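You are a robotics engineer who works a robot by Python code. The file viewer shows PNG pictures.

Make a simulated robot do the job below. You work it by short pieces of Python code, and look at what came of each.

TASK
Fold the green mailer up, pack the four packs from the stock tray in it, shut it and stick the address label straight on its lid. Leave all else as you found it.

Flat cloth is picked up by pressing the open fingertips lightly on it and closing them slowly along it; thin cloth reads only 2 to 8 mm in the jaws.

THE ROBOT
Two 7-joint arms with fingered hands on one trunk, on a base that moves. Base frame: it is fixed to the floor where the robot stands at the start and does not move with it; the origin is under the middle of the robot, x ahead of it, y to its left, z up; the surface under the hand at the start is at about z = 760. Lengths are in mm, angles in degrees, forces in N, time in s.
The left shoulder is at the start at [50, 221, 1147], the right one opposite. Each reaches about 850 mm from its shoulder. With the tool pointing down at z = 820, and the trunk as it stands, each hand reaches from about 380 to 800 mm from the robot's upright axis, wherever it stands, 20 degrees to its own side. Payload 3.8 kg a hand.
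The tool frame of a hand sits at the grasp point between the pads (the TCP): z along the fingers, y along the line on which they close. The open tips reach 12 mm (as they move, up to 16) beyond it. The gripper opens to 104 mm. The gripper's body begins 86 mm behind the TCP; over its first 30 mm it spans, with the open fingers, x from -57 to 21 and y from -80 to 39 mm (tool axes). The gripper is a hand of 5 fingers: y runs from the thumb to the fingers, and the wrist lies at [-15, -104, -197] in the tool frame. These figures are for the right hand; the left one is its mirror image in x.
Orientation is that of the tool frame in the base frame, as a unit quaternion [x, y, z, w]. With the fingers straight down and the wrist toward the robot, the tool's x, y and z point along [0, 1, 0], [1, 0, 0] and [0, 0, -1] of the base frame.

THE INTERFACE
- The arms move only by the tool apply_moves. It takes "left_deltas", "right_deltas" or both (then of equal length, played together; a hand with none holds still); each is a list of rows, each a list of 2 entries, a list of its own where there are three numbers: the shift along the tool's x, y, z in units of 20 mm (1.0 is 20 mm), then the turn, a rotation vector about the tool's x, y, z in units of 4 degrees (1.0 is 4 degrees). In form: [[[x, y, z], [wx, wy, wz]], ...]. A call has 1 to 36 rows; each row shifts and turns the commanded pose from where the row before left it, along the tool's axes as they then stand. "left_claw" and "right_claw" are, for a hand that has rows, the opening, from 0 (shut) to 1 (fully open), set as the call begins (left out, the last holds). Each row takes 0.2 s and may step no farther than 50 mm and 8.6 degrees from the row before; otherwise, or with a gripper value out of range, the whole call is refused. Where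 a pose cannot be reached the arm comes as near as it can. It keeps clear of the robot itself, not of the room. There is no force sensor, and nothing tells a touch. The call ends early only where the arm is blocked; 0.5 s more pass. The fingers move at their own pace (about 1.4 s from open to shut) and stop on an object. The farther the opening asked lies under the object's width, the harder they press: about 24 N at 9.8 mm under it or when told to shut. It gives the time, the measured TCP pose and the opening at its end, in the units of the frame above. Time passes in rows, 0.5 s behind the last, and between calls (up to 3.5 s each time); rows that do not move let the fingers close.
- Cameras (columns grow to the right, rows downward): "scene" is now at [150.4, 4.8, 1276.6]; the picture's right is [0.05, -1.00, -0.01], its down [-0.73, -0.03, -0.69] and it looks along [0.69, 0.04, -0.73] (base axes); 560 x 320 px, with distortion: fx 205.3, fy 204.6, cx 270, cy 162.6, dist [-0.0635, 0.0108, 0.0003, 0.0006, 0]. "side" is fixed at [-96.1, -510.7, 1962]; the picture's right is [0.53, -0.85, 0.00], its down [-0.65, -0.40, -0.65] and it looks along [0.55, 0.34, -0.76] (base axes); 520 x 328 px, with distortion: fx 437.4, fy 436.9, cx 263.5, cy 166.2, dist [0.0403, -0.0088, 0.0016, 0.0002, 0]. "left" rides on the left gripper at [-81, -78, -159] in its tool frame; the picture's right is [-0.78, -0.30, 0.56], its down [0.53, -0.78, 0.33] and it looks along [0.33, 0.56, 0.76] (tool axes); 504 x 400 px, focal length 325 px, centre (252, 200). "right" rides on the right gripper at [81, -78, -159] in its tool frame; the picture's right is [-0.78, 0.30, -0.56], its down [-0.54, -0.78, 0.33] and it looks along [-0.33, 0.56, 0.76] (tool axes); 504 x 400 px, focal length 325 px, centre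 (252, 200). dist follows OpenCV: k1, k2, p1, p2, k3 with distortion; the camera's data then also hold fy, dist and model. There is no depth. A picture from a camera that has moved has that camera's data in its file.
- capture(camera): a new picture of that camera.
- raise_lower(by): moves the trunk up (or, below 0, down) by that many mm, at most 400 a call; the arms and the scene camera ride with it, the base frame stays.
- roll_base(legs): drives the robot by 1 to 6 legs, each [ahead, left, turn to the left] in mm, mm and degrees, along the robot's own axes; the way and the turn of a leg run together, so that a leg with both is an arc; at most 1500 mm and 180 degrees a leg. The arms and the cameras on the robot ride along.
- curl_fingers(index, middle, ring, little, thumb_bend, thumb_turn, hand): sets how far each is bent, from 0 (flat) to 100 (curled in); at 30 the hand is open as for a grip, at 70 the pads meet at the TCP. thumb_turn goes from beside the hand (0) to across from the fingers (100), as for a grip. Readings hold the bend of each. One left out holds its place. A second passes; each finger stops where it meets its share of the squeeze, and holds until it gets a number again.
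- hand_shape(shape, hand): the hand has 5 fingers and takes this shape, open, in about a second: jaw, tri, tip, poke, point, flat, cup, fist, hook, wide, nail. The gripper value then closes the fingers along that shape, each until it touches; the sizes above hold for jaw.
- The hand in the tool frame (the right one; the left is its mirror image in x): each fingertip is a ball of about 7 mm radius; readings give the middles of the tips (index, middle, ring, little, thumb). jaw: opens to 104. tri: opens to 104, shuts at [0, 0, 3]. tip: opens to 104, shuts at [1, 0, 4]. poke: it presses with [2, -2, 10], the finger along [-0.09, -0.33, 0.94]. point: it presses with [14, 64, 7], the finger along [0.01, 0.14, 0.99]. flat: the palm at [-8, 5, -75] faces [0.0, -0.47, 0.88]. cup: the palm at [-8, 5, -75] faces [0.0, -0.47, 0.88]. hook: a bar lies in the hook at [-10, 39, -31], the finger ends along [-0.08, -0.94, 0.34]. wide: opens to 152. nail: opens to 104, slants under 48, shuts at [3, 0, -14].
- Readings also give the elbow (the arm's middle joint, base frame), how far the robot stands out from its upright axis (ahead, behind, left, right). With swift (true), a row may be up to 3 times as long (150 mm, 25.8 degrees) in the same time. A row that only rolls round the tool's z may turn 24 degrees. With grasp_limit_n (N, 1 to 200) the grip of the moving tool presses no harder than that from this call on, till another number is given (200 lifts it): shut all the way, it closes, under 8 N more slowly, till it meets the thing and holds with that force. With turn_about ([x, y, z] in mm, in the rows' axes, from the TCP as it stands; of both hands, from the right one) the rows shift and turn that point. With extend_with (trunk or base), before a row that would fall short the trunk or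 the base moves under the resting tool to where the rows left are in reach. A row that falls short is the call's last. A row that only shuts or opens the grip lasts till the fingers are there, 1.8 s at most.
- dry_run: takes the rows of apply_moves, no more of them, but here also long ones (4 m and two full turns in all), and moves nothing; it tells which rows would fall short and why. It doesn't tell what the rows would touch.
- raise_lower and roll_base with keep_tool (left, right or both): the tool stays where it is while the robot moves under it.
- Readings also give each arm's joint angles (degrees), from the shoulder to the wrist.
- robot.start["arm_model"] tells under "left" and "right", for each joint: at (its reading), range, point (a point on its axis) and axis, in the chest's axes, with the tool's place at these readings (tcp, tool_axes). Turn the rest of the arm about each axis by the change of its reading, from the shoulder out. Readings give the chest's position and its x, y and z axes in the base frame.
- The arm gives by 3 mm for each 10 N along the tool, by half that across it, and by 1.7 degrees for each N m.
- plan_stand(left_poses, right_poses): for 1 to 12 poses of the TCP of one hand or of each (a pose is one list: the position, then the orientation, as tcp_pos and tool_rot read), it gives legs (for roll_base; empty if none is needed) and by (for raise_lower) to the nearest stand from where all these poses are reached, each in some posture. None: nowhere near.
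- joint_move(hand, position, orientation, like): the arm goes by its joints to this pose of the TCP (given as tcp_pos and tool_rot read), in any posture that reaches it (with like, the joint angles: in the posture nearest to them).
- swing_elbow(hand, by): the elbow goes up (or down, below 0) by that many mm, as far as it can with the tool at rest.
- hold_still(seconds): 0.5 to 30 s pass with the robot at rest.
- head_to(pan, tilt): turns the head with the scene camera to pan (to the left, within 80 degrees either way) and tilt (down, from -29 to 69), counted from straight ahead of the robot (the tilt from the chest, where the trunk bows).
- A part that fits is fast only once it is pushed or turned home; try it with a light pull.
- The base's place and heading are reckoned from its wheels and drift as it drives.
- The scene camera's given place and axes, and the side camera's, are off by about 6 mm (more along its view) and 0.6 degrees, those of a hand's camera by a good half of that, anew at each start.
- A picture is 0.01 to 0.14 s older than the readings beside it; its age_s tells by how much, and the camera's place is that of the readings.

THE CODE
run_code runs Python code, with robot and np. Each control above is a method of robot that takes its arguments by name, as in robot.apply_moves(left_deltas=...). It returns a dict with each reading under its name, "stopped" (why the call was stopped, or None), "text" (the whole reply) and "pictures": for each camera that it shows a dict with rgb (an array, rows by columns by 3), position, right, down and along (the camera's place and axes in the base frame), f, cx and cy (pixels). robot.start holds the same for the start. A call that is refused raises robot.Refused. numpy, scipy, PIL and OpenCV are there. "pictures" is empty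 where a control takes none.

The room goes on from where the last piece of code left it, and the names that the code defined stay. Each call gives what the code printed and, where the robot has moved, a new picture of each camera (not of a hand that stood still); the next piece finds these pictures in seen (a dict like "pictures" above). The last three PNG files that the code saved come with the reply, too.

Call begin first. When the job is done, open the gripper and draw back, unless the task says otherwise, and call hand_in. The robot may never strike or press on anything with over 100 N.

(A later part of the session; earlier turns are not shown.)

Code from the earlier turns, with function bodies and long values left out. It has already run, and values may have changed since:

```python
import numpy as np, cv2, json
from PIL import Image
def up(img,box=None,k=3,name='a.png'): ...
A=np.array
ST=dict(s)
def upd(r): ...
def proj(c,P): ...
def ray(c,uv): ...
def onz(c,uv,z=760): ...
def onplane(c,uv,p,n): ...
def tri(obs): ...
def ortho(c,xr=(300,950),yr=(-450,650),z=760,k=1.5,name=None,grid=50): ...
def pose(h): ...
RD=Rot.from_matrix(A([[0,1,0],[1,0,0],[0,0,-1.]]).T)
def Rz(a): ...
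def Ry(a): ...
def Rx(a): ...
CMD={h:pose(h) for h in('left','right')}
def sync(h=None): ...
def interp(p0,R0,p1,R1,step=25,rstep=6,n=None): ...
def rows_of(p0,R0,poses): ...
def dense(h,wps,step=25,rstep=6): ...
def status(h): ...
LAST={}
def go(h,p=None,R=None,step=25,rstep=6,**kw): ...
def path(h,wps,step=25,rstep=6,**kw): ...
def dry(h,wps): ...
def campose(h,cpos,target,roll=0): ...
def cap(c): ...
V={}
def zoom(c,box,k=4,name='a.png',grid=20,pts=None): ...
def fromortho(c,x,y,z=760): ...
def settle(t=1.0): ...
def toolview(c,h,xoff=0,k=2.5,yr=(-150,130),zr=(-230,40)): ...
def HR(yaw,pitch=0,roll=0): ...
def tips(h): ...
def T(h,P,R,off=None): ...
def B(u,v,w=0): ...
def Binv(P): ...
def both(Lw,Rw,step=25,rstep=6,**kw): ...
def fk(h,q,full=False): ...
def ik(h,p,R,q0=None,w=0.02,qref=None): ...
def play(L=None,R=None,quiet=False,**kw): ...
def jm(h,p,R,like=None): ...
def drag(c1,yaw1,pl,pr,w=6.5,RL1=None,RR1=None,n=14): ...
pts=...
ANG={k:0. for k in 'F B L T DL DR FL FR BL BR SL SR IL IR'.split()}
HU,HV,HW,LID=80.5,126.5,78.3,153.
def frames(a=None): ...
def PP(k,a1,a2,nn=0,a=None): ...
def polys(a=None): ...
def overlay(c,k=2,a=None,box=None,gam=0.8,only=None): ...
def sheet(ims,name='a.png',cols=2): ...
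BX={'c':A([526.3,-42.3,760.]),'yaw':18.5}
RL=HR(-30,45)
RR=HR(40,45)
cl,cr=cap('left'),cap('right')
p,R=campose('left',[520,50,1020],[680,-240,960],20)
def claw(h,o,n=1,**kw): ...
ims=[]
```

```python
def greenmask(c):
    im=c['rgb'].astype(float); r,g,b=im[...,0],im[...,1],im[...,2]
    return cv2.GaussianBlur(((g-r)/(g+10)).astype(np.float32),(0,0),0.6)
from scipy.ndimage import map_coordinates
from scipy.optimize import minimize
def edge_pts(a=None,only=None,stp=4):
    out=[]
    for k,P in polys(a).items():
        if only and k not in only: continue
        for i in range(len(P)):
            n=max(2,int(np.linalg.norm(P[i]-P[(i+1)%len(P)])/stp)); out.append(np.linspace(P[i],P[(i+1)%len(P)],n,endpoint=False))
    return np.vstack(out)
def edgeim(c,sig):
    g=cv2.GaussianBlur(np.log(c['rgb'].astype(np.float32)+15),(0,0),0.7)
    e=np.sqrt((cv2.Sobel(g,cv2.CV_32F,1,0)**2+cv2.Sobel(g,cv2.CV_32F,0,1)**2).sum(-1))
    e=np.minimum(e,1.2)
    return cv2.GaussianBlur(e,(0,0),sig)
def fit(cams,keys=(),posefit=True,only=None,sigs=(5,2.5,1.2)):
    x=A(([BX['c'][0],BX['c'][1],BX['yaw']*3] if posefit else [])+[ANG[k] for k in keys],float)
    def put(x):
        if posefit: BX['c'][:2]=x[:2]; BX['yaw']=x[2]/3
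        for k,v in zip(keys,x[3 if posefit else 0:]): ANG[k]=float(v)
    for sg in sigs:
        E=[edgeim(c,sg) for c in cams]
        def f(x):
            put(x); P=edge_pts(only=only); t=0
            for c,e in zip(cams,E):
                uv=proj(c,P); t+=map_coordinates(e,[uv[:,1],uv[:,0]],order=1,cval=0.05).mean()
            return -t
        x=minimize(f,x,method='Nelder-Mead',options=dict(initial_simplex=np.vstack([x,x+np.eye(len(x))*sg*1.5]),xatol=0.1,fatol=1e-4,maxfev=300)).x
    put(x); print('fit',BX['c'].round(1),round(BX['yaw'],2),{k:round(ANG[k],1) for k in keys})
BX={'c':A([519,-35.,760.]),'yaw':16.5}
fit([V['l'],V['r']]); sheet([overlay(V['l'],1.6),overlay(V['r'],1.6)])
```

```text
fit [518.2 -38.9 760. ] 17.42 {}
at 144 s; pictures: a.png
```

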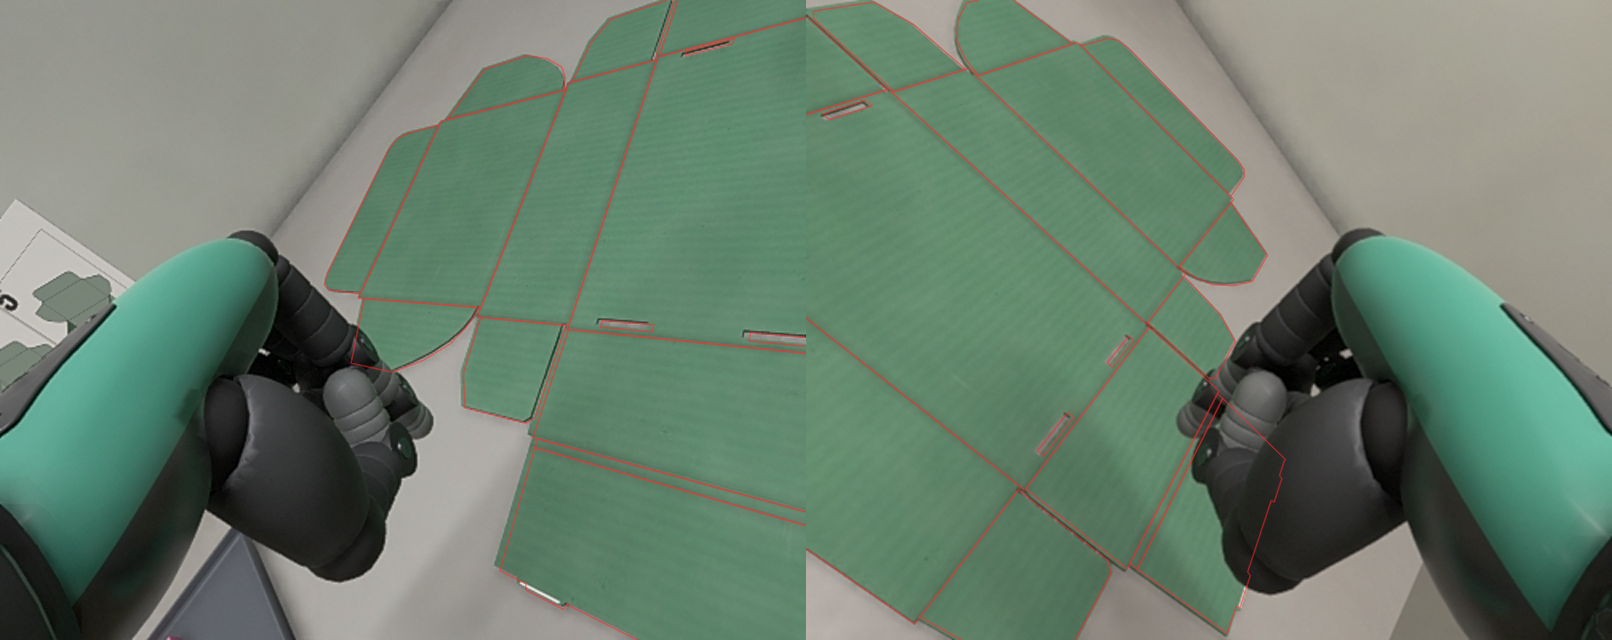

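```python
go('left',[560,150,950],HR(-40,20))
claw('right',0.46); settle(0.5)
r=upd(robot.curl_fingers(index=10,hand='right')); r=settle(0.5); print(r['right_bend'],r['right_fingertips'])
THN={'right':A(r['right_fingertips'][4])}
RR=HR(BX['yaw'],-4); RL=HR(-45,15)
w0=T('right',B(-175,-70,60),RR,THN['right']); print(ik('right',*w0))
both([T('left',B(0,40,60),RL),T('left',B(0,40,14),RL)],[w0,T('right',B(-175,-70,16),RR,THN['right'])])
print(Binv(tips('right')).round(1))
```

```text
left pos [561.6 152.5 949.3] err [ 1.6  2.5 -0.7] rerr 0.2 w 0.0 q [65.9, 64.3, -60.3, 111.3, 73.8, -38.1, 4.6]
[35.0, 93.0, 95.0, 96.0, 39.0, 100.0] [[7.1, 56.6, -5.9], [-8.9, -3.7, -47.2], [-24.7, -6.9, -54.5], [-38.1, -8.4, -61.7], [1.0, -31.3, -14.9]]
(array([  9.43682689,  40.91455307, -24.0360489 , 132.80662109,
        25.08044901, -79.94729228,  26.66278036]), np.float64(0.0194515659699892))
left pos [507.1   2.  775.9] err [-0.4  1.4 -1. ] rerr 0.4 w 0.0 q [52.1, 40.2, -70.8, 104.1, 35.9, -36.3, 23.8]
right pos [ 399.  -148.2  759.9] err [-2.3  1.8  0.9] rerr 0.2 w 104.1 q [5.1, 38.3, -25.1, 128.3, 20.2, -73.9, 24.5]
[[ -58.1  -58.2    8.9]
 [-147.   -77.4   47.3]
 [-149.6  -93.2   54.8]
 [-150.6 -106.6   62.1]
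 [-176.7  -67.6   16.9]]
at 153 s; pictures: scene, right, left, side
```

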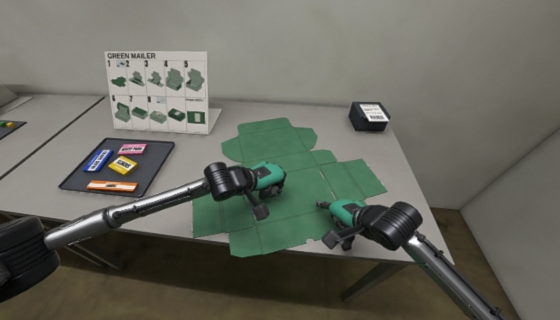

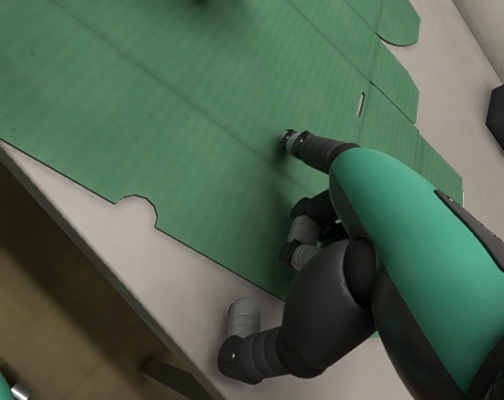

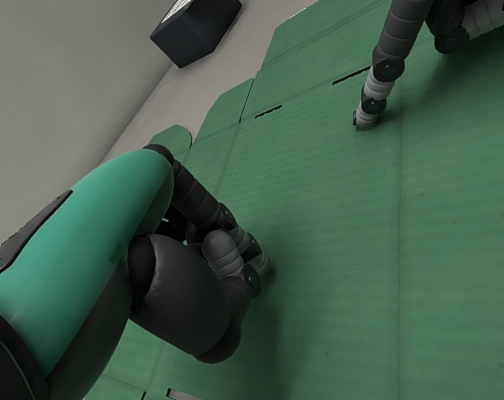

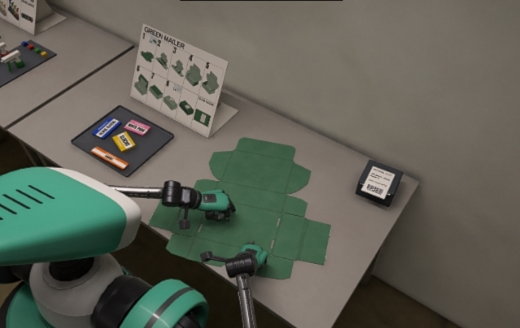

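```python
go('right',CMD['right'][0]+A([0,0,25]))
print(ST['right_bend'],ST['right_fingertips'])
r=upd(robot.curl_fingers(index=0,hand='right')); r=settle(1.5); print(r['right_bend'],r['right_fingertips'])
```

```text
right pos [ 400.6 -147.3  785.9] err [-0.7  2.7  1.9] rerr 0.1 w 104.5 q [7.2, 38.5, -24.0, 131.0, 22.3, -78.2, 24.7]
[7.0, 93.0, 95.0, 96.0, 39.0, 100.0] [[10.3, 87.6, -15.0], [-8.9, -3.7, -47.2], [-24.7, -6.9, -54.5], [-38.1, -8.4, -61.7], [1.0, -31.3, -14.9]]
[0.0, 93.0, 95.0, 96.0, 39.0, 100.0] [[11.9, 99.4, -27.0], [-8.9, -3.7, -47.2], [-24.7, -6.9, -54.5], [-38.1, -8.4, -61.7], [1.0, -31.3, -14.9]]
at 156 s; pictures: scene, right, side
```

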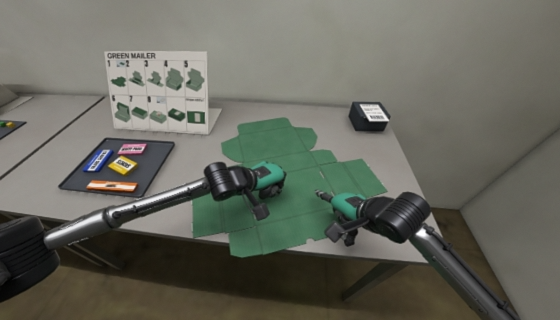

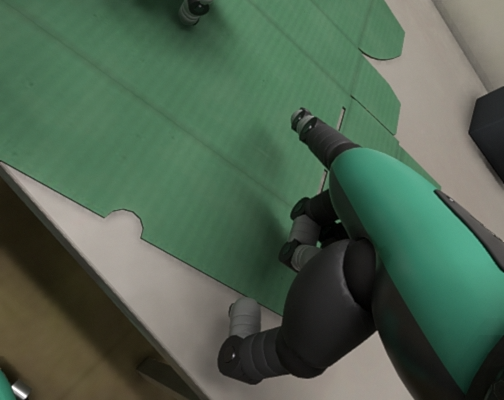

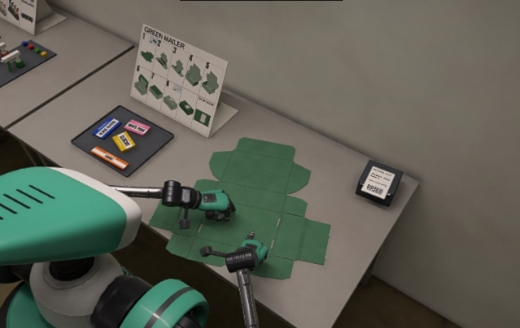

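```python
go('left',*T('left',B(0,40,6.5),RL))
def th(u,v,w,R=None,h='right',**kw):
    go(h,*T(h,B(u,v,w),R or CMD[h][1],THN[h]),quiet=True,**kw); print((u,v,w),'thumb',Binv(tips(h)[4]).round(1),ST[h+'_fingertips'][4])
for w in (14,10,8,6.5): th(-172,-70,w)
ims=[]
for u in (-166,-162,-159):
    th(u,-70,6.5); ims.append(zoom(cap('right'),(150,220,350,400),k=4,name=None,grid=0))
sheet(ims)
```

```text
left pos [508.8   0.9 771.9] err [1.3 0.3 2.5] rerr 0.4 w 0.0 q [51.7, 39.9, -70.9, 103.3, 35.5, -35.4, 23.6]
(-172, -70, 14) thumb [-172.2  -68.4   15.4] [1.0, -31.3, -14.9]
(-172, -70, 10) thumb [-171.9  -68.9    9.9] [1.0, -31.3, -14.9]
(-172, -70, 8) thumb [-173.8  -67.7    8.3] [1.0, -31.3, -14.9]
(-172, -70, 6.5) thumb [-173.5  -68.7    8.9] [-0.2, -30.9, -15.6]
(-166, -70, 6.5) thumb [-166.3  -69.5    9.2] [-0.2, -30.9, -15.6]
(-162, -70, 6.5) thumb [-164.5  -68.3    9.1] [1.0, -31.3, -14.5]
(-159, -70, 6.5) thumb [-161.   -67.1    9.2] [1.0, -31.3, -14.5]
at 162 s; pictures: scene, right, left, side, a.png
```

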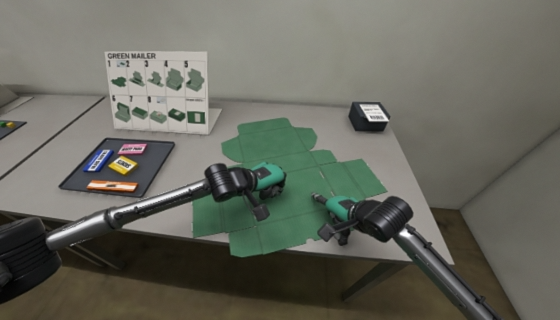

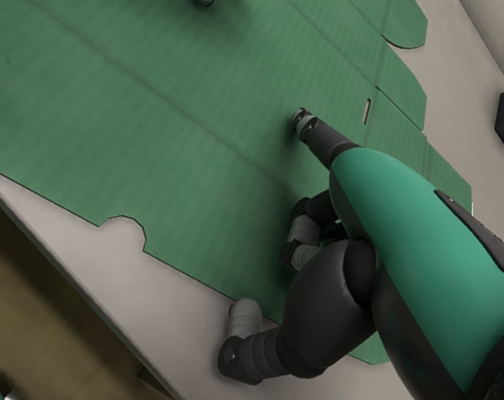

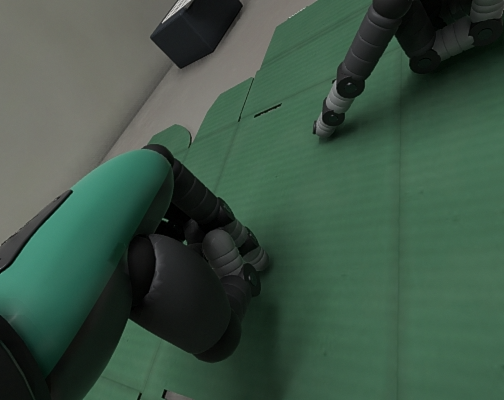

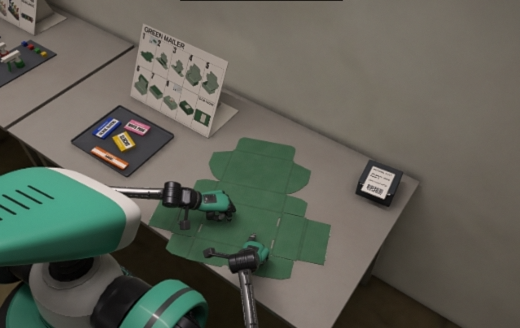

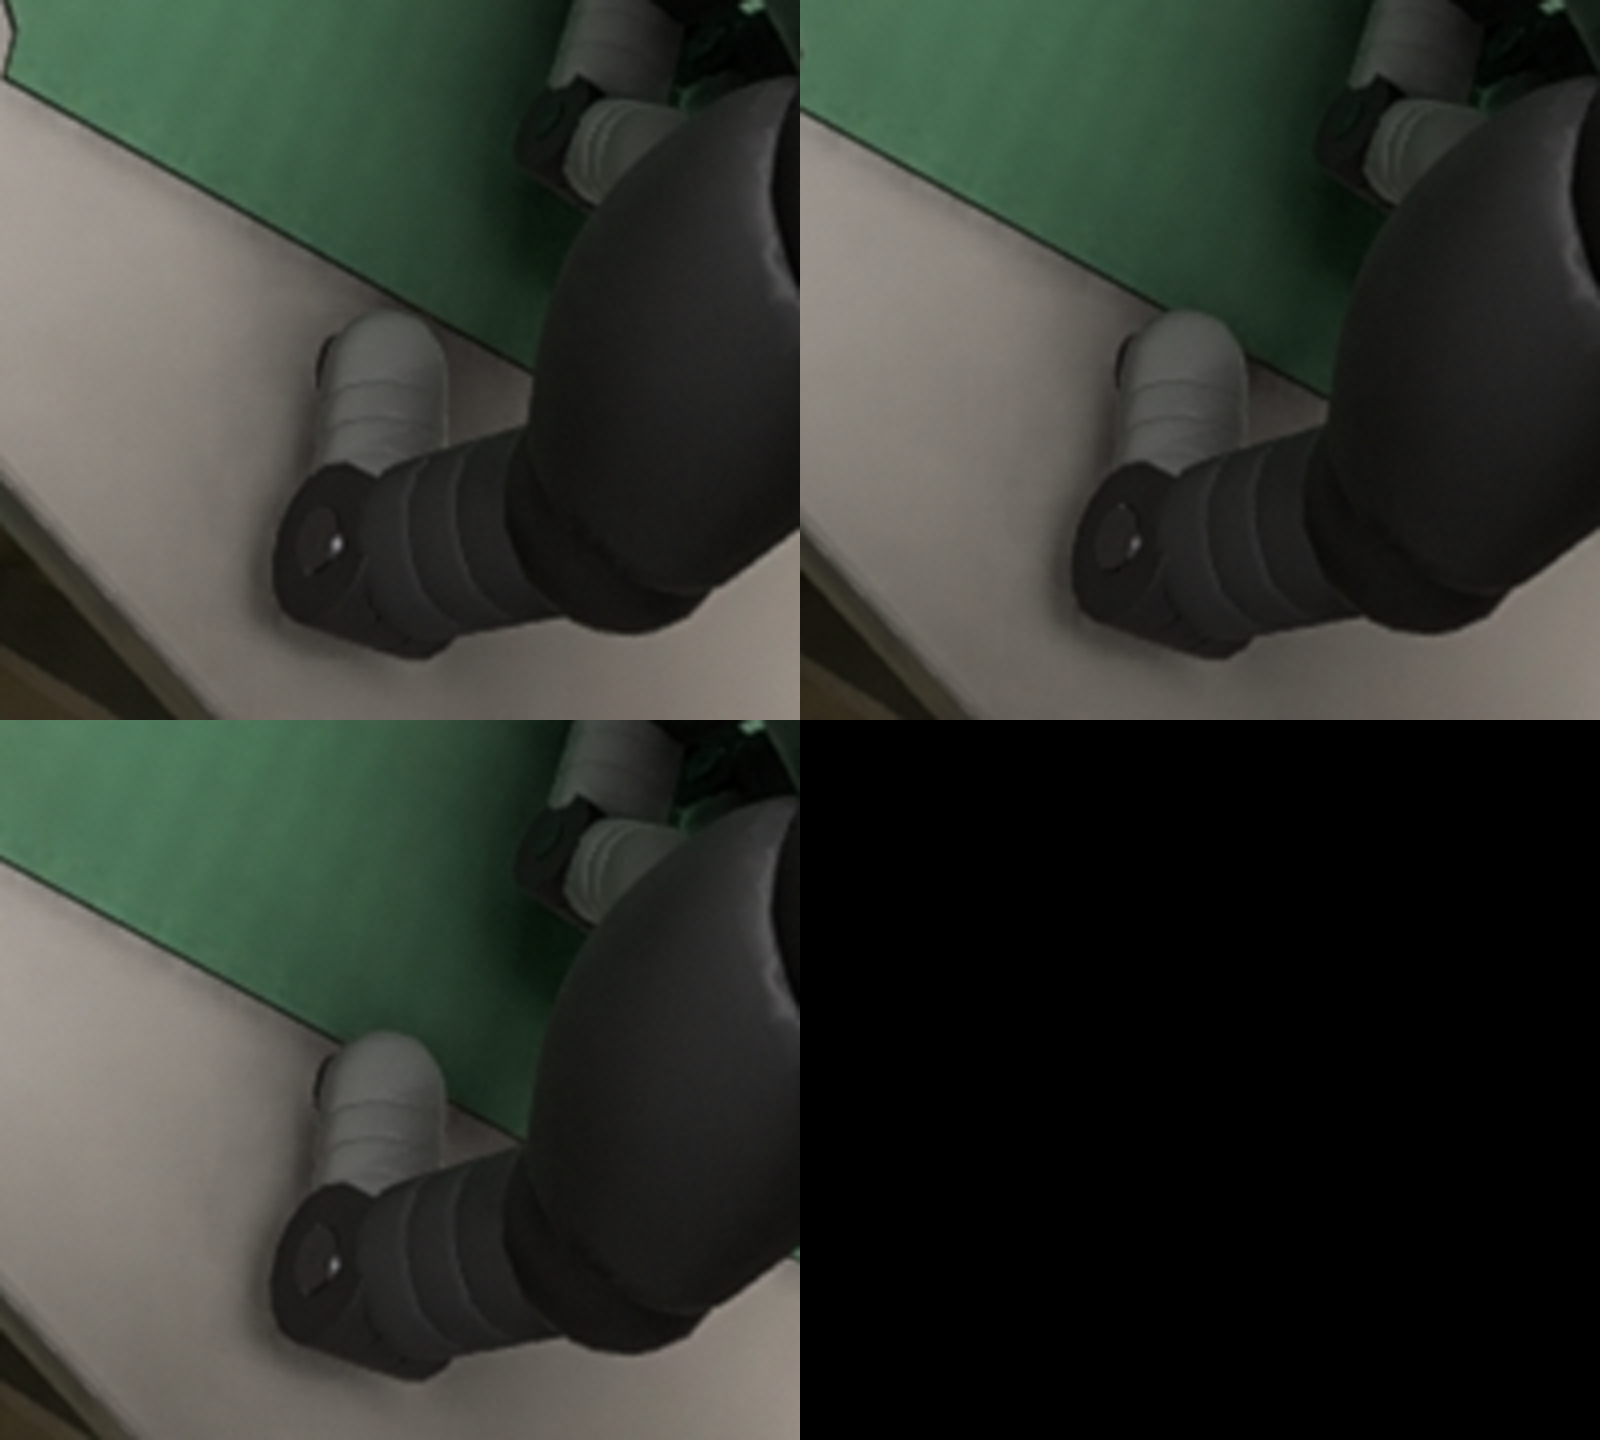

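```python
ims=[]
for u,w in ((-156,6.5),(-154,6.5),(-153.5,14),(-151,26)):
    th(u,-70,w,step=3); ims.append(zoom(cap('right'),(60,180,350,400),k=2.7,name=None,grid=0))
sheet(ims); print(Binv(tips('left')[0]))
```

```text
(-156, -70, 6.5) thumb [-160.1  -67.2    8.3] [1.0, -32.2, -14.1]
(-154, -70, 6.5) thumb [-159.   -67.     8.6] [1.0, -32.2, -14.1]
(-153.5, -70, 14) thumb [-156.7  -68.    13.3] [1.0, -32.2, -14.1]
(-151, -70, 26) thumb [-151.9  -67.5   26.5] [1.1, -31.4, -15.0]
[-3.35554106 45.22771891  9.37418592]
at 166 s; pictures: scene, right, side, a.png
```

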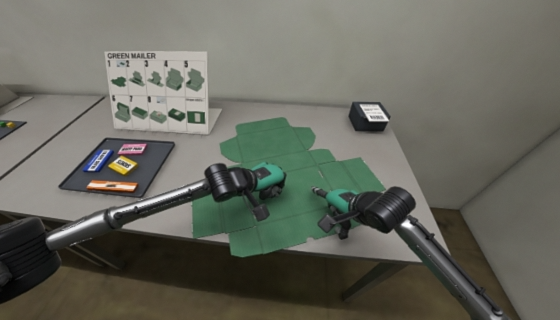

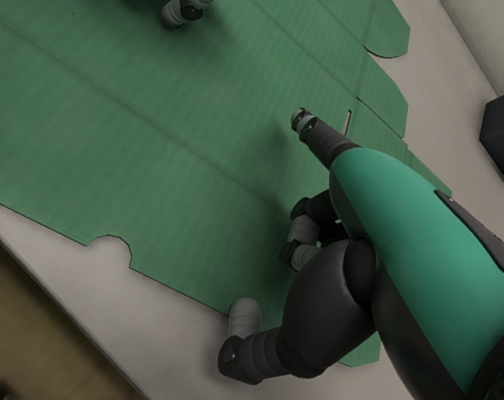

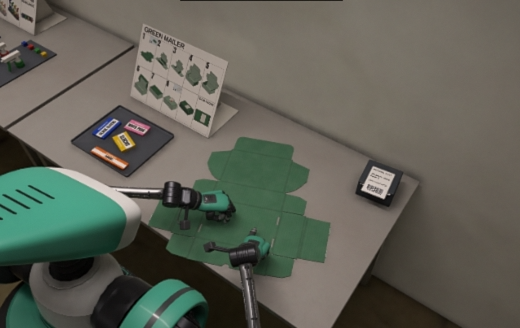

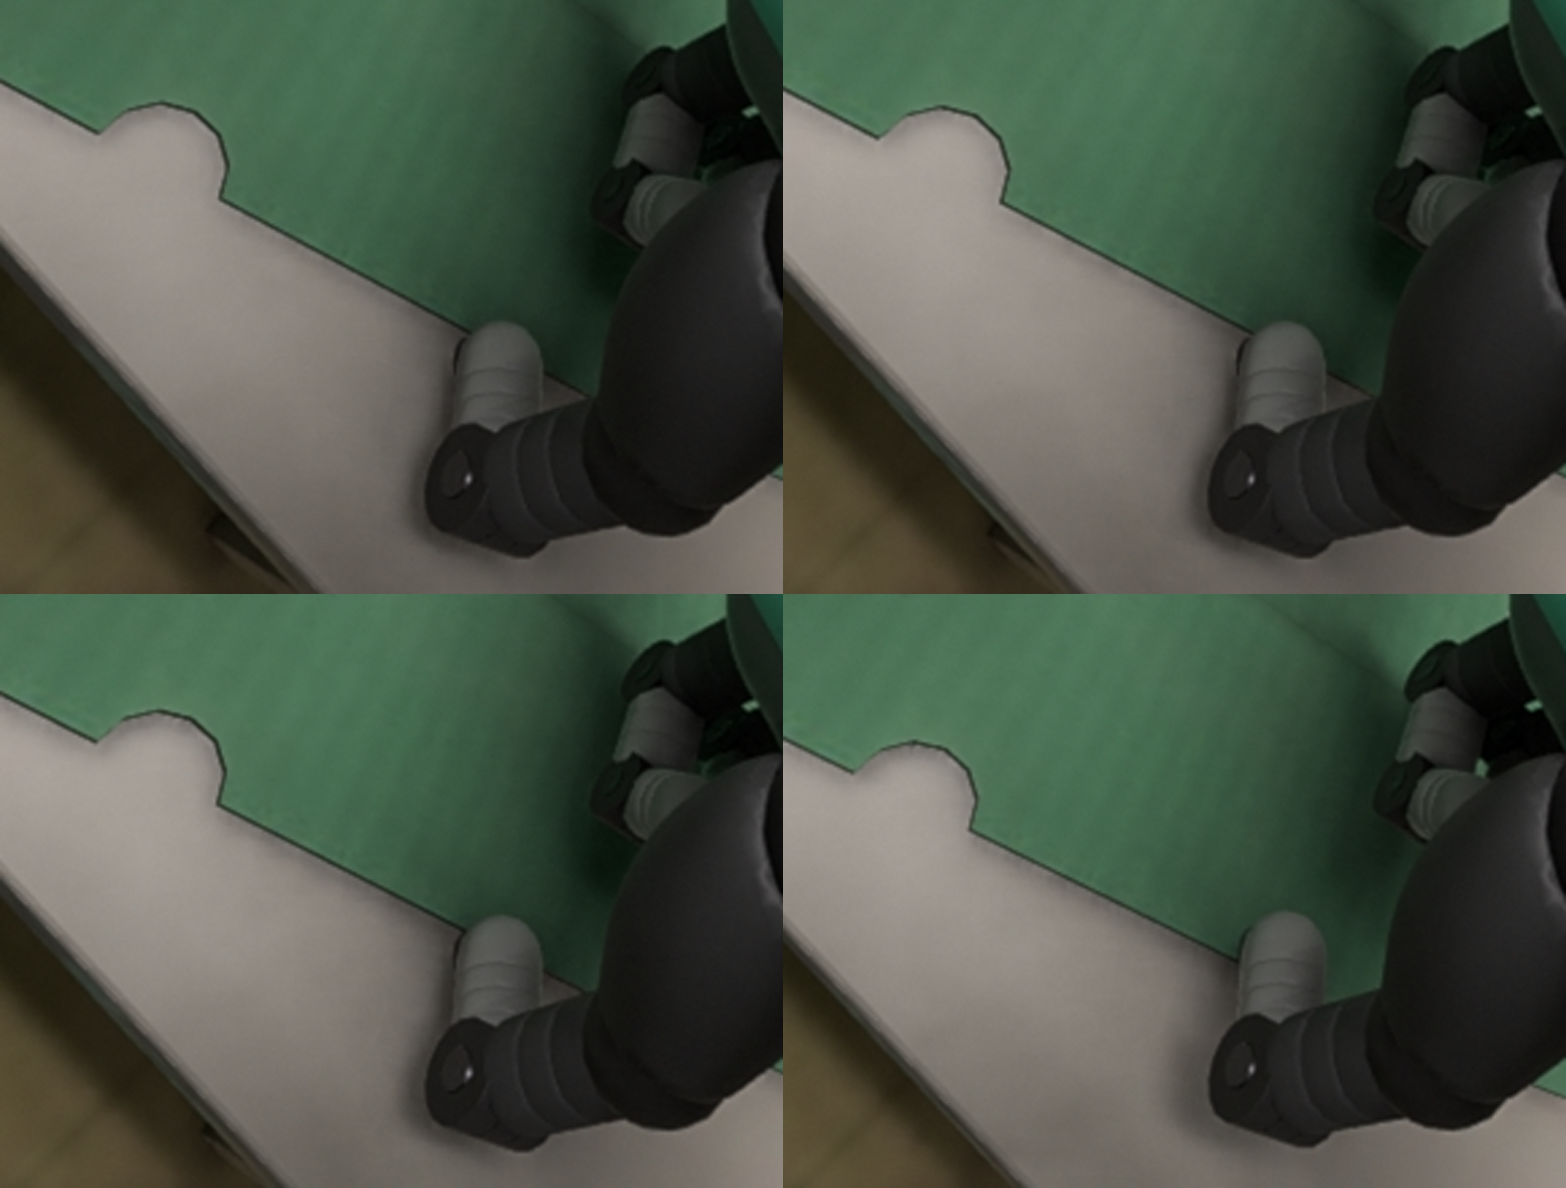

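```python
both([(CMD['left'][0]+A([0,0,40]),CMD['left'][1]),T('left',[480,200,920],HR(-30,10))],[(CMD['right'][0]+A([0,0,40]),CMD['right'][1]),T('right',[480,-200,920],HR(30,10))])
upd(robot.hand_shape(shape='nail',hand='right')); claw('right',0.46); r=settle(1.5); print(r['right_fingertips'])
V['l'],V['r']=cap('left'),cap('right')
fit([V['l'],V['r']]); sheet([overlay(V['l'],1.3),overlay(V['r'],1.3)])
```

```text
left pos [482.3 203.6 922.4] err [ 1.2  2.1 -0.5] rerr 0.4 w 0.0 q [58.1, 79.0, -56.8, 127.0, 64.4, -44.2, 22.6]
right pos [ 479.5 -201.3  923.8] err [-1.6  0.2  0.9] rerr 0.3 w 116.0 q [18.0, 44.7, -4.8, 127.9, 52.5, -74.6, 3.8]
[[1.2, 30.7, -14.1], [-8.9, -3.7, -47.2], [-24.7, -6.9, -54.5], [-36.8, -8.5, -61.3], [0.6, -32.2, -13.8]]
fit [520.5 -36.8 760. ] 18.36 {}
at 172 s; pictures: scene, right, left, side, a.png
```

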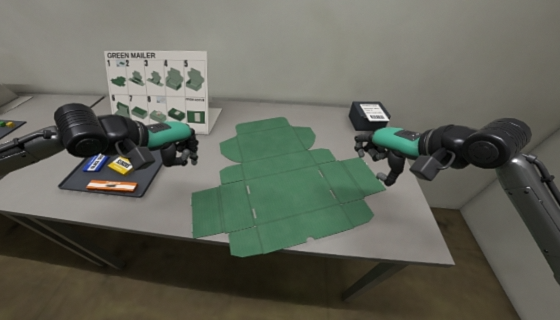

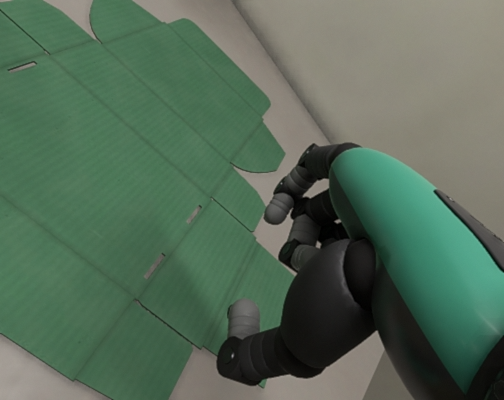

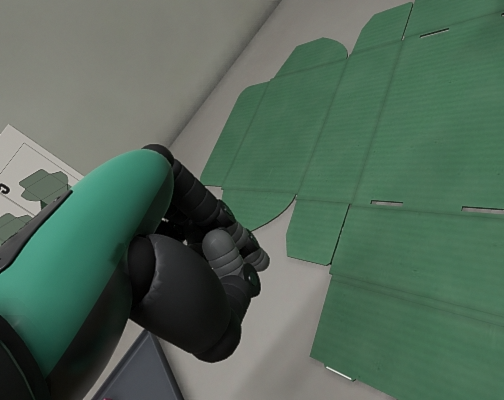

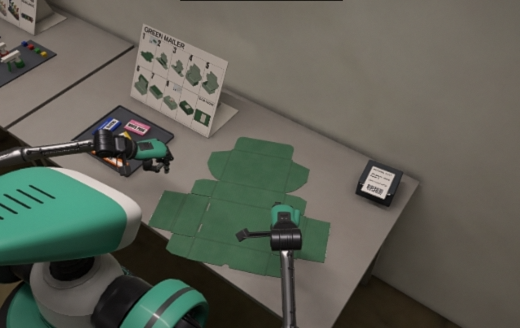

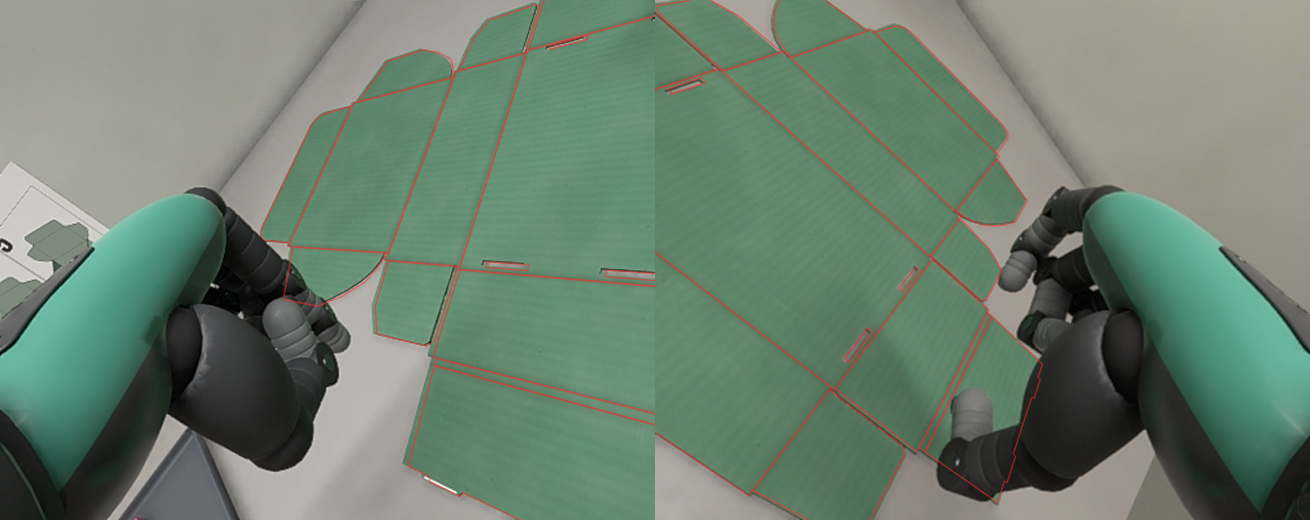

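```python
IXN={'right':A([1.1,31.2,-13.6]),'left':A([-1.1,31.2,-13.6])}
RL=HR(-25,18); RR=HR(BX['yaw'],-4)
both([T('left',B(0,180,60),RL),T('left',B(0,180,14),RL),T('left',B(0,180,6.5),RL)],[T('right',B(92,-255,80),RR,IXN['right']),T('right',B(92,-255,18),RR,IXN['right']),T('right',B(92,-255,12),RR,IXN['right'])])
def ix(u,v,w,R=None,h='right',**kw):
    go(h,*T(h,B(u,v,w),R or CMD[h][1],IXN[h]),quiet=True,**kw); t=tips(h); print((u,v,w),'index',Binv(t[0]).round(1),'thumb',Binv(t[4]).round(1),ST[h+'_fingertips'][0])
ims=[]
for u,w in((92,9),(92,7),(80,7),(72,7),(60,7)):
    ix(u,-255,w,step=4); ims.append(zoom(cap('right'),(160,120,360,300),k=3.5,name=None,grid=0))
sheet(ims[1:])
```

```text
left pos [465.  138.  771.2] err [0.6 2.2 1.8] rerr 0.7 w 0.0 q [35.4, 63.4, -63.5, 121.8, 5.3, -35.4, 59.5]
right pos [ 654.8 -259.5  760.7] err [-3.3  1.5  0.1] rerr 0.4 w 47.9 q [49.4, 25.2, -25.7, 61.8, 41.2, -62.5, -11.1]
(92, -255, 9) index [  90.8 -255.3    8.8] thumb [  28.1 -255.7   13.3] [1.2, 30.7, -14.1]
(92, -255, 7) index [  90.4 -256.1    8.3] thumb [  27.6 -256.5   12.8] [1.2, 30.7, -14.1]
(80, -255, 7) index [  78.1 -254.1    8.1] thumb [  15.4 -254.5   12.5] [1.2, 30.7, -14.1]
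(72, -255, 7) index [  69.4 -253.9    8.3] thumb [   6.6 -254.3   12.7] [1.2, 30.7, -14.1]
(60, -255, 7) index [  57.6 -254.5    6.8] thumb [  -4.9 -254.4   12.7] [0.8, 30.6, -12.5]
at 179 s; pictures: scene, right, left, side, a.png
```

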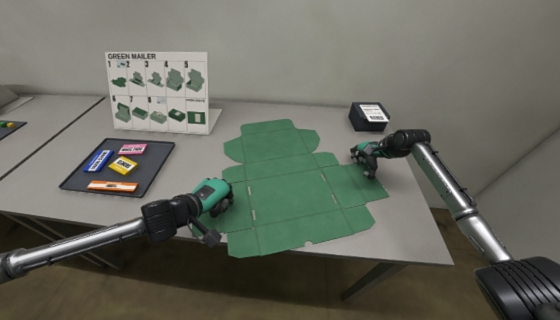

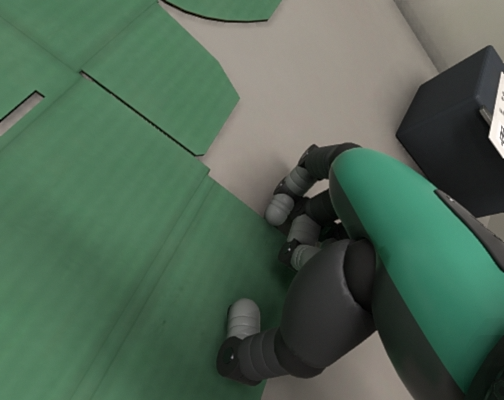

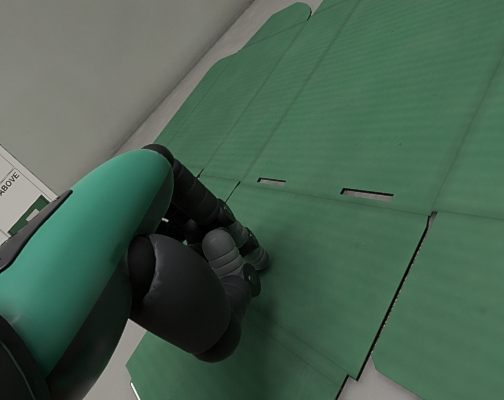

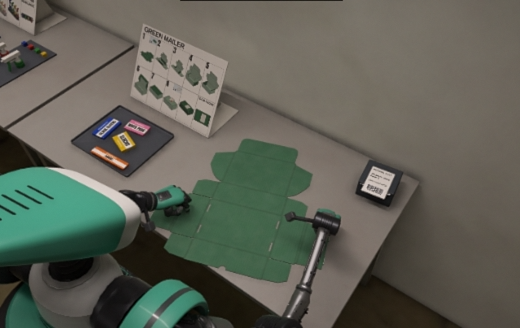

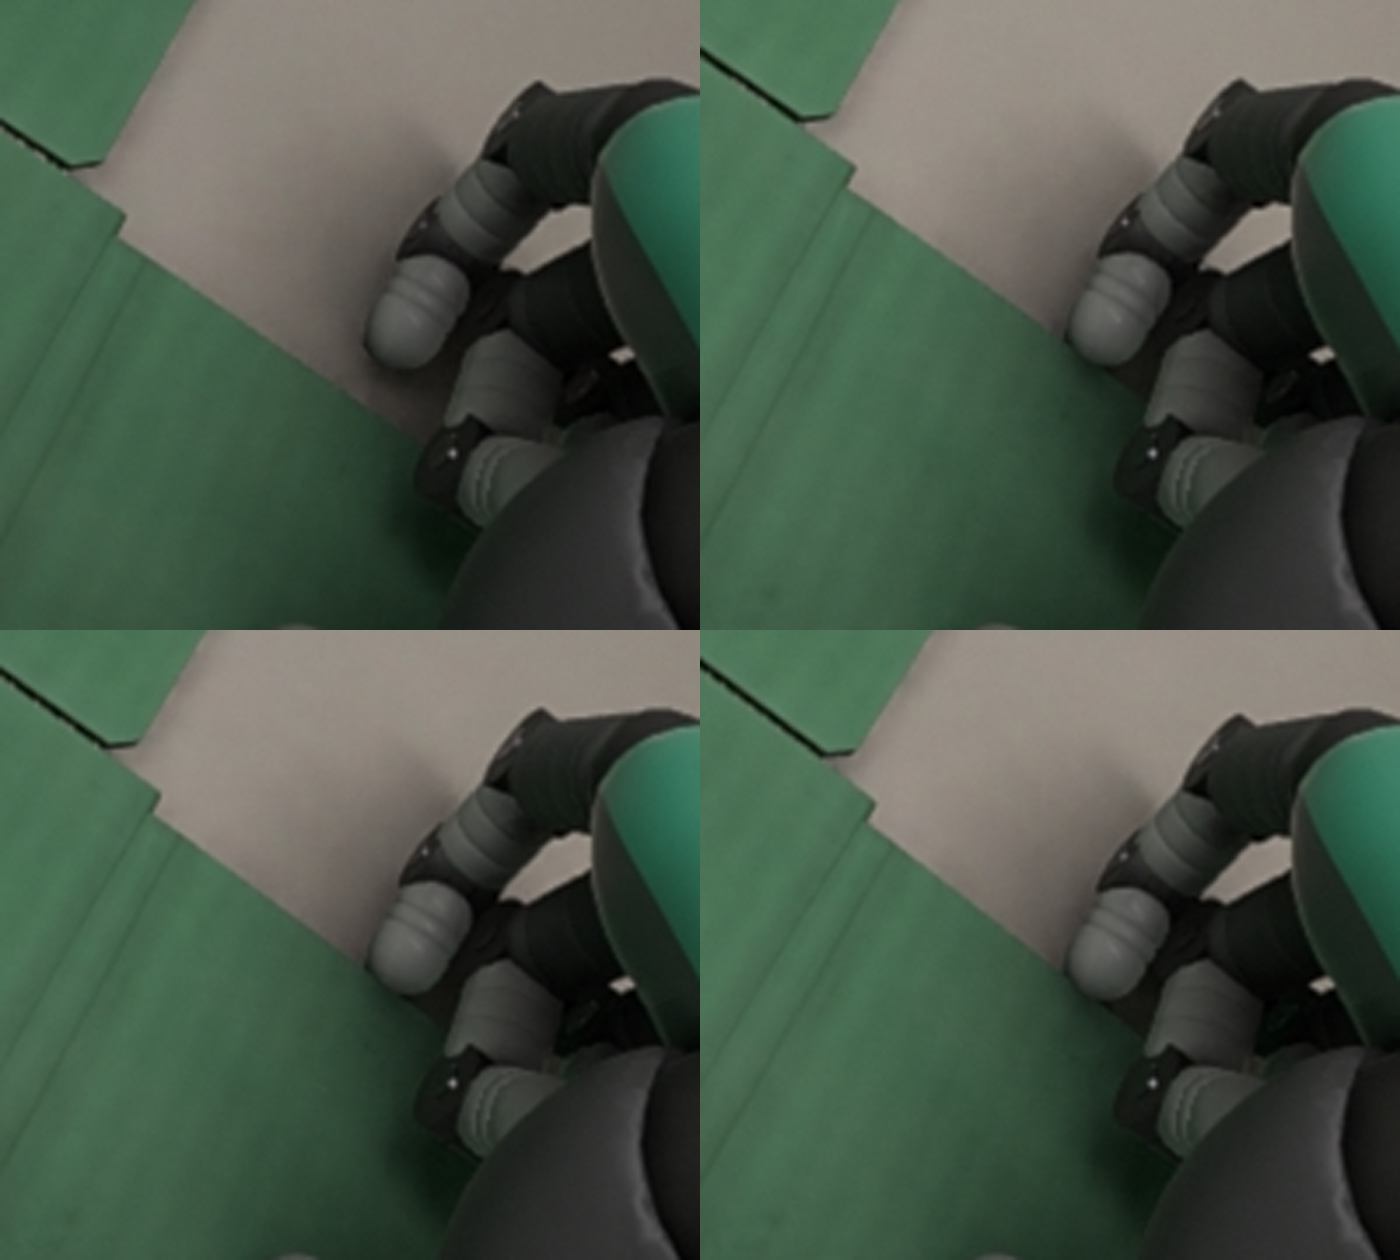

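```python
piv=B(0,180,0); y0=BX['yaw']-2.6
def setpiv(yaw): BX['yaw']=yaw; BX['c']=piv-Rz(yaw).apply([0,180,0])
tr=[]
for yaw in np.linspace(y0,-1,18)[1:]:
    setpiv(yaw); tr.append(T('right',B(79,-255,7),HR(yaw,-4),IXN['right']))
play(R=tr)
cl,cr=cap('left'),cap('right'); fit([cl,cr]); sheet([overlay(cl,1.3),overlay(cr,1.3)])
```

```text
right pos [ 500.5 -300.8  756.6] err [-2.6  2.   1. ] rerr 0.3 w 48.5 q [12.4, 41.5, -11.8, 107.4, 29.6, -68.8, 23.0]
fit [458.6 -41.1 760. ] -1.16 {}
at 183 s; pictures: scene, right, side, a.png
```

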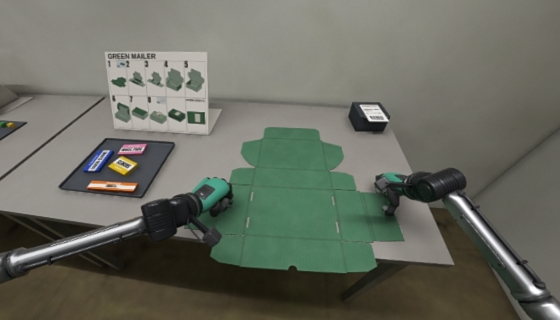

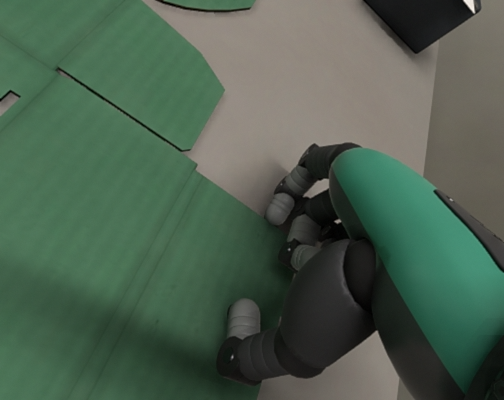

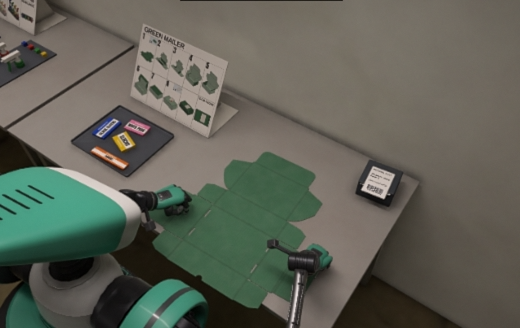

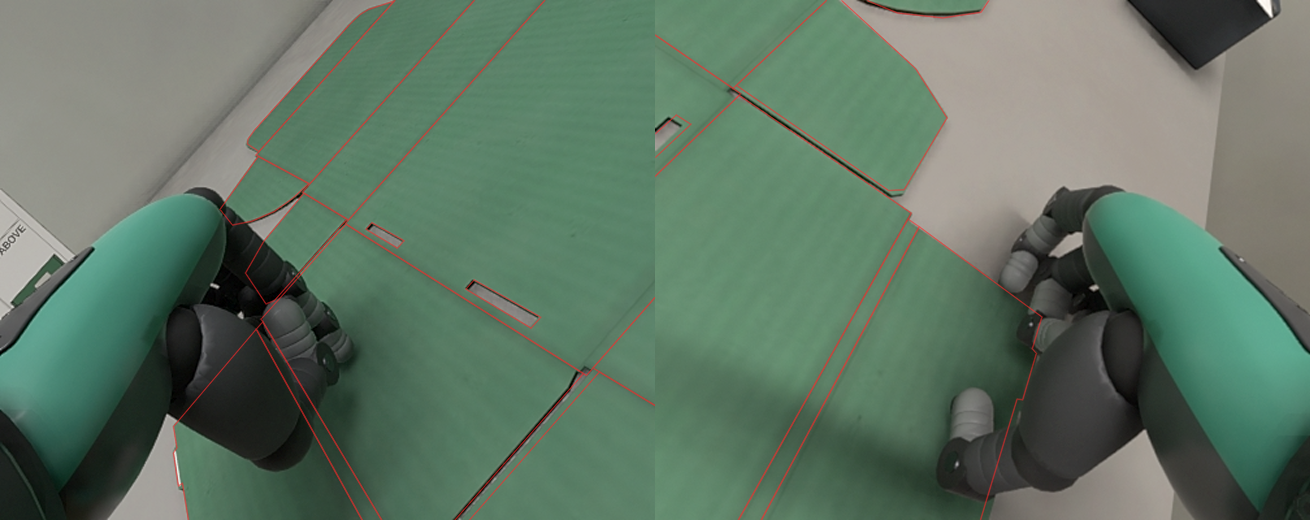

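```python
go('right',CMD['right'][0]+A([8,0,0]),quiet=True)
both([(CMD['left'][0]+A([0,0,40]),CMD['left'][1]),T('left',[520,160,930],HR(-30,10))],[(CMD['right'][0]+A([0,0,40]),CMD['right'][1]),T('right',[520,-240,930],HR(30,10))])
def roll(legs,**kw):
    r=upd(robot.roll_base(legs=legs,**kw)); sync(); print(r['stopped'],r['robot x, y, heading'],r['stands out']); return r
roll([[-100,-40,0]])
KN=A([[5,32,-80],[-11,33,-80],[-27,31,-80],[-43,24,-82.]])
def finger_chain(k,tip):
    "approximate joints from knuckle and tip: three links, both bends equal"
    d=tip-k; D=np.linalg.norm(d); L=A([47,25,15.]); best=None
    for b in np.radians(np.arange(0,100,2)):
        a=A([0,b,b+0.85*b]); e=A([np.cos(a)@L,np.sin(a)@L]); er=abs(np.linalg.norm(e)-D)
        if best is None or er<best[0]: best=(er,a,e)
    _,a,e=best; a=a-np.arctan2(e[1],e[0]); sc=D/np.linalg.norm(e)
    u=d/D; n=np.cross([1,0,0],u); n/=np.linalg.norm(n)
    P=[k]
    for ai,li in zip(a,L*sc): P.append(P[-1]+li*(np.cos(ai)*u+np.sin(ai)*n))
    return P
def thumb_chain(tip):
    k=A([5,-26,-98.]); d=tip-k; D=np.linalg.norm(d); L=A([48,35,21.]); best=None
    for b in np.radians(np.arange(0,100,2)):
        a=A([0,b*0.7,b*1.8]); e=A([np.cos(a)@L,np.sin(a)@L]); er=abs(np.linalg.norm(e)-D)
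        if best is None or er<best[0]: best=(er,a,e)
    _,a,e=best; a=a-np.arctan2(e[1],e[0]); sc=D/np.linalg.norm(e)
    u=d/D; n=A([0,1,-0.3])-u*(u@A([0,1,-0.3])); n/=np.linalg.norm(n); P=[k]
    for ai,li in zip(a,L*sc): P.append(P[-1]+li*(np.cos(ai)*u+np.sin(ai)*n))
    return P
def spheres(h,ft=None):
    ft=A(ST[h+'_fingertips'] if ft is None else ft,float).copy()
    if h=='left': ft[:,0]*=-1
    S=[]
    def cap_(a,b,r,name,stp=5):
        for p in np.linspace(a,b,max(2,int(np.linalg.norm(A(a)-A(b))/stp)+1)): S.append((p,r,name))
    for i,nm in enumerate(['index','middle','ring','little']):
        P=finger_chain(KN[i],ft[i]); cap_(P[0],P[1],8,nm+'1'); cap_(P[1],P[2],7.3,nm+'2'); cap_(P[2],P[3],7,nm+'3')
    P=thumb_chain(ft[4]); cap_(P[0],P[1],14,'thumb1'); cap_(P[1],P[2],9,'thumb2'); cap_(P[2],P[3],8,'thumb3')
    for x in(2,-14,-30,-44): cap_([x,-45,-117],[x,24,-84],14,'palm',8)
    cap_([-15,-64,-142],[-15,-104,-197],36,'wrist',15); S.append((A([-15,-104,-197.]),48,'wrist'))
    S.append((A([85,-85,-168.]),24,'cam')); cap_([0,-90,-185],[80,-90,-175],10,'bracket',10)
    P=A([q[0] for q in S]); 
    if h=='left': P[:,0]*=-1
    return P,A([q[1] for q in S]),[q[2] for q in S]
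def poly_dist(Q,poly):
    poly=A(poly,float); a=poly; b=np.roll(poly,-1,0); d=b-a
    t=np.clip(((Q[:,None]-a)*d).sum(-1)/(d*d).sum(-1),0,1); ds=np.linalg.norm(Q[:,None]-a-t[...,None]*d,axis=-1).min(1)
    x,y=Q[:,0:1],Q[:,1:2]; cr=((a[:,1]>y)!=(b[:,1]>y))&(x<a[:,0]+(y-a[:,1])*d[:,0]/np.where(d[:,1]==0,1e-9,d[:,1]))
    return np.where(cr.sum(1)%2==1,0,ds)
def clear(h,p,R,a=None,sp=None,thr=8):
    P,r,nm=sp or spheres(h); W=p+R.apply(P); Q=Binv(W); out={}
    for k,(o,e1,e2,n,poly) in frames(a).items():
        D=Q-o; dd=np.hypot(poly_dist(np.stack([D@e1,D@e2],1),poly),D@n)-r-1; i=dd.argmin()
        if dd[i]<thr: out[k]=(nm[i],round(float(dd[i]),1))
    on=W[:,0]>348+0.062*W[:,1]; dz=np.where(on,W[:,2]-760,np.hypot(np.maximum(0,W[:,2]-760),(348+0.062*W[:,1]-W[:,0])))-r; i=dz.argmin()
    if dz[i]<thr: out['table']=(nm[i],round(float(dz[i]),1))
    return out
def hh(l,r,spl=None,spr=None):
    P,a,n1=spl or spheres('left'); Q,b,n2=spr or spheres('right')
    D=np.linalg.norm((l[0]+l[1].apply(P))[:,None]-(r[0]+r[1].apply(Q))[None],axis=-1)-a[:,None]-b[None]; i,j=np.unravel_index(D.argmin(),D.shape); return round(float(D[i,j])),n1[i],n2[j]
print([np.round(x).tolist() for x in finger_chain(KN[1],A([-9,-4,-47.]))],[np.round(x).tolist() for x in finger_chain(KN[0],A([13,63,0.]))])
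for t in([6,-3,-41.],[18,31,-27.],[0,-59,2.],[1,-32,-14.]): print([np.round(x).tolist() for x in thumb_chain(A(t))])
V['l'],V['r']=cap('left'),cap('right')
fit([V['l'],V['r']]); sheet([overlay(V['l'],1.3),overlay(V['r'],1.3)])
```

```text
left pos [521.9 160.  931.7] err [ 0.8 -1.5 -1.2] rerr 0.5 w 0.0 q [66.4, 65.7, -61.4, 119.8, 60.3, -51.7, 25.9]
right pos [ 518.6 -240.   932. ] err [-2.5  1.5 -0.9] rerr 0.2 w 48.4 q [24.5, 47.3, -5.7, 117.6, 58.7, -72.3, -2.4]
None [-99.7, -39.1, -0.0] [573.0, 372.0, 550.0, 512.0]
[[-11.0, 33.0, -80.0], [-10.0, 27.0, -33.0], [-9.0, 1.0, -33.0], [-9.0, -4.0, -47.0]] [[5.0, 32.0, -80.0], [9.0, 54.0, -39.0], [12.0, 61.0, -15.0], [13.0, 63.0, -0.0]]
[[5.0, -26.0, -98.0], [6.0, -41.0, -52.0], [6.0, -18.0, -26.0], [6.0, -3.0, -41.0]]
[[5.0, -26.0, -98.0], [12.0, -14.0, -52.0], [17.0, 10.0, -27.0], [18.0, 31.0, -27.0]]
[[5.0, -26.0, -98.0], [3.0, -41.0, -52.0], [1.0, -52.0, -18.0], [-0.0, -59.0, 2.0]]
[[5.0, -26.0, -98.0], [3.0, -53.0, -58.0], [2.0, -51.0, -23.0], [1.0, -32.0, -14.0]]
fit [459.2 -42.6 760. ] -0.73 {}
at 188 s; pictures: scene, right, left, side, a.png
```

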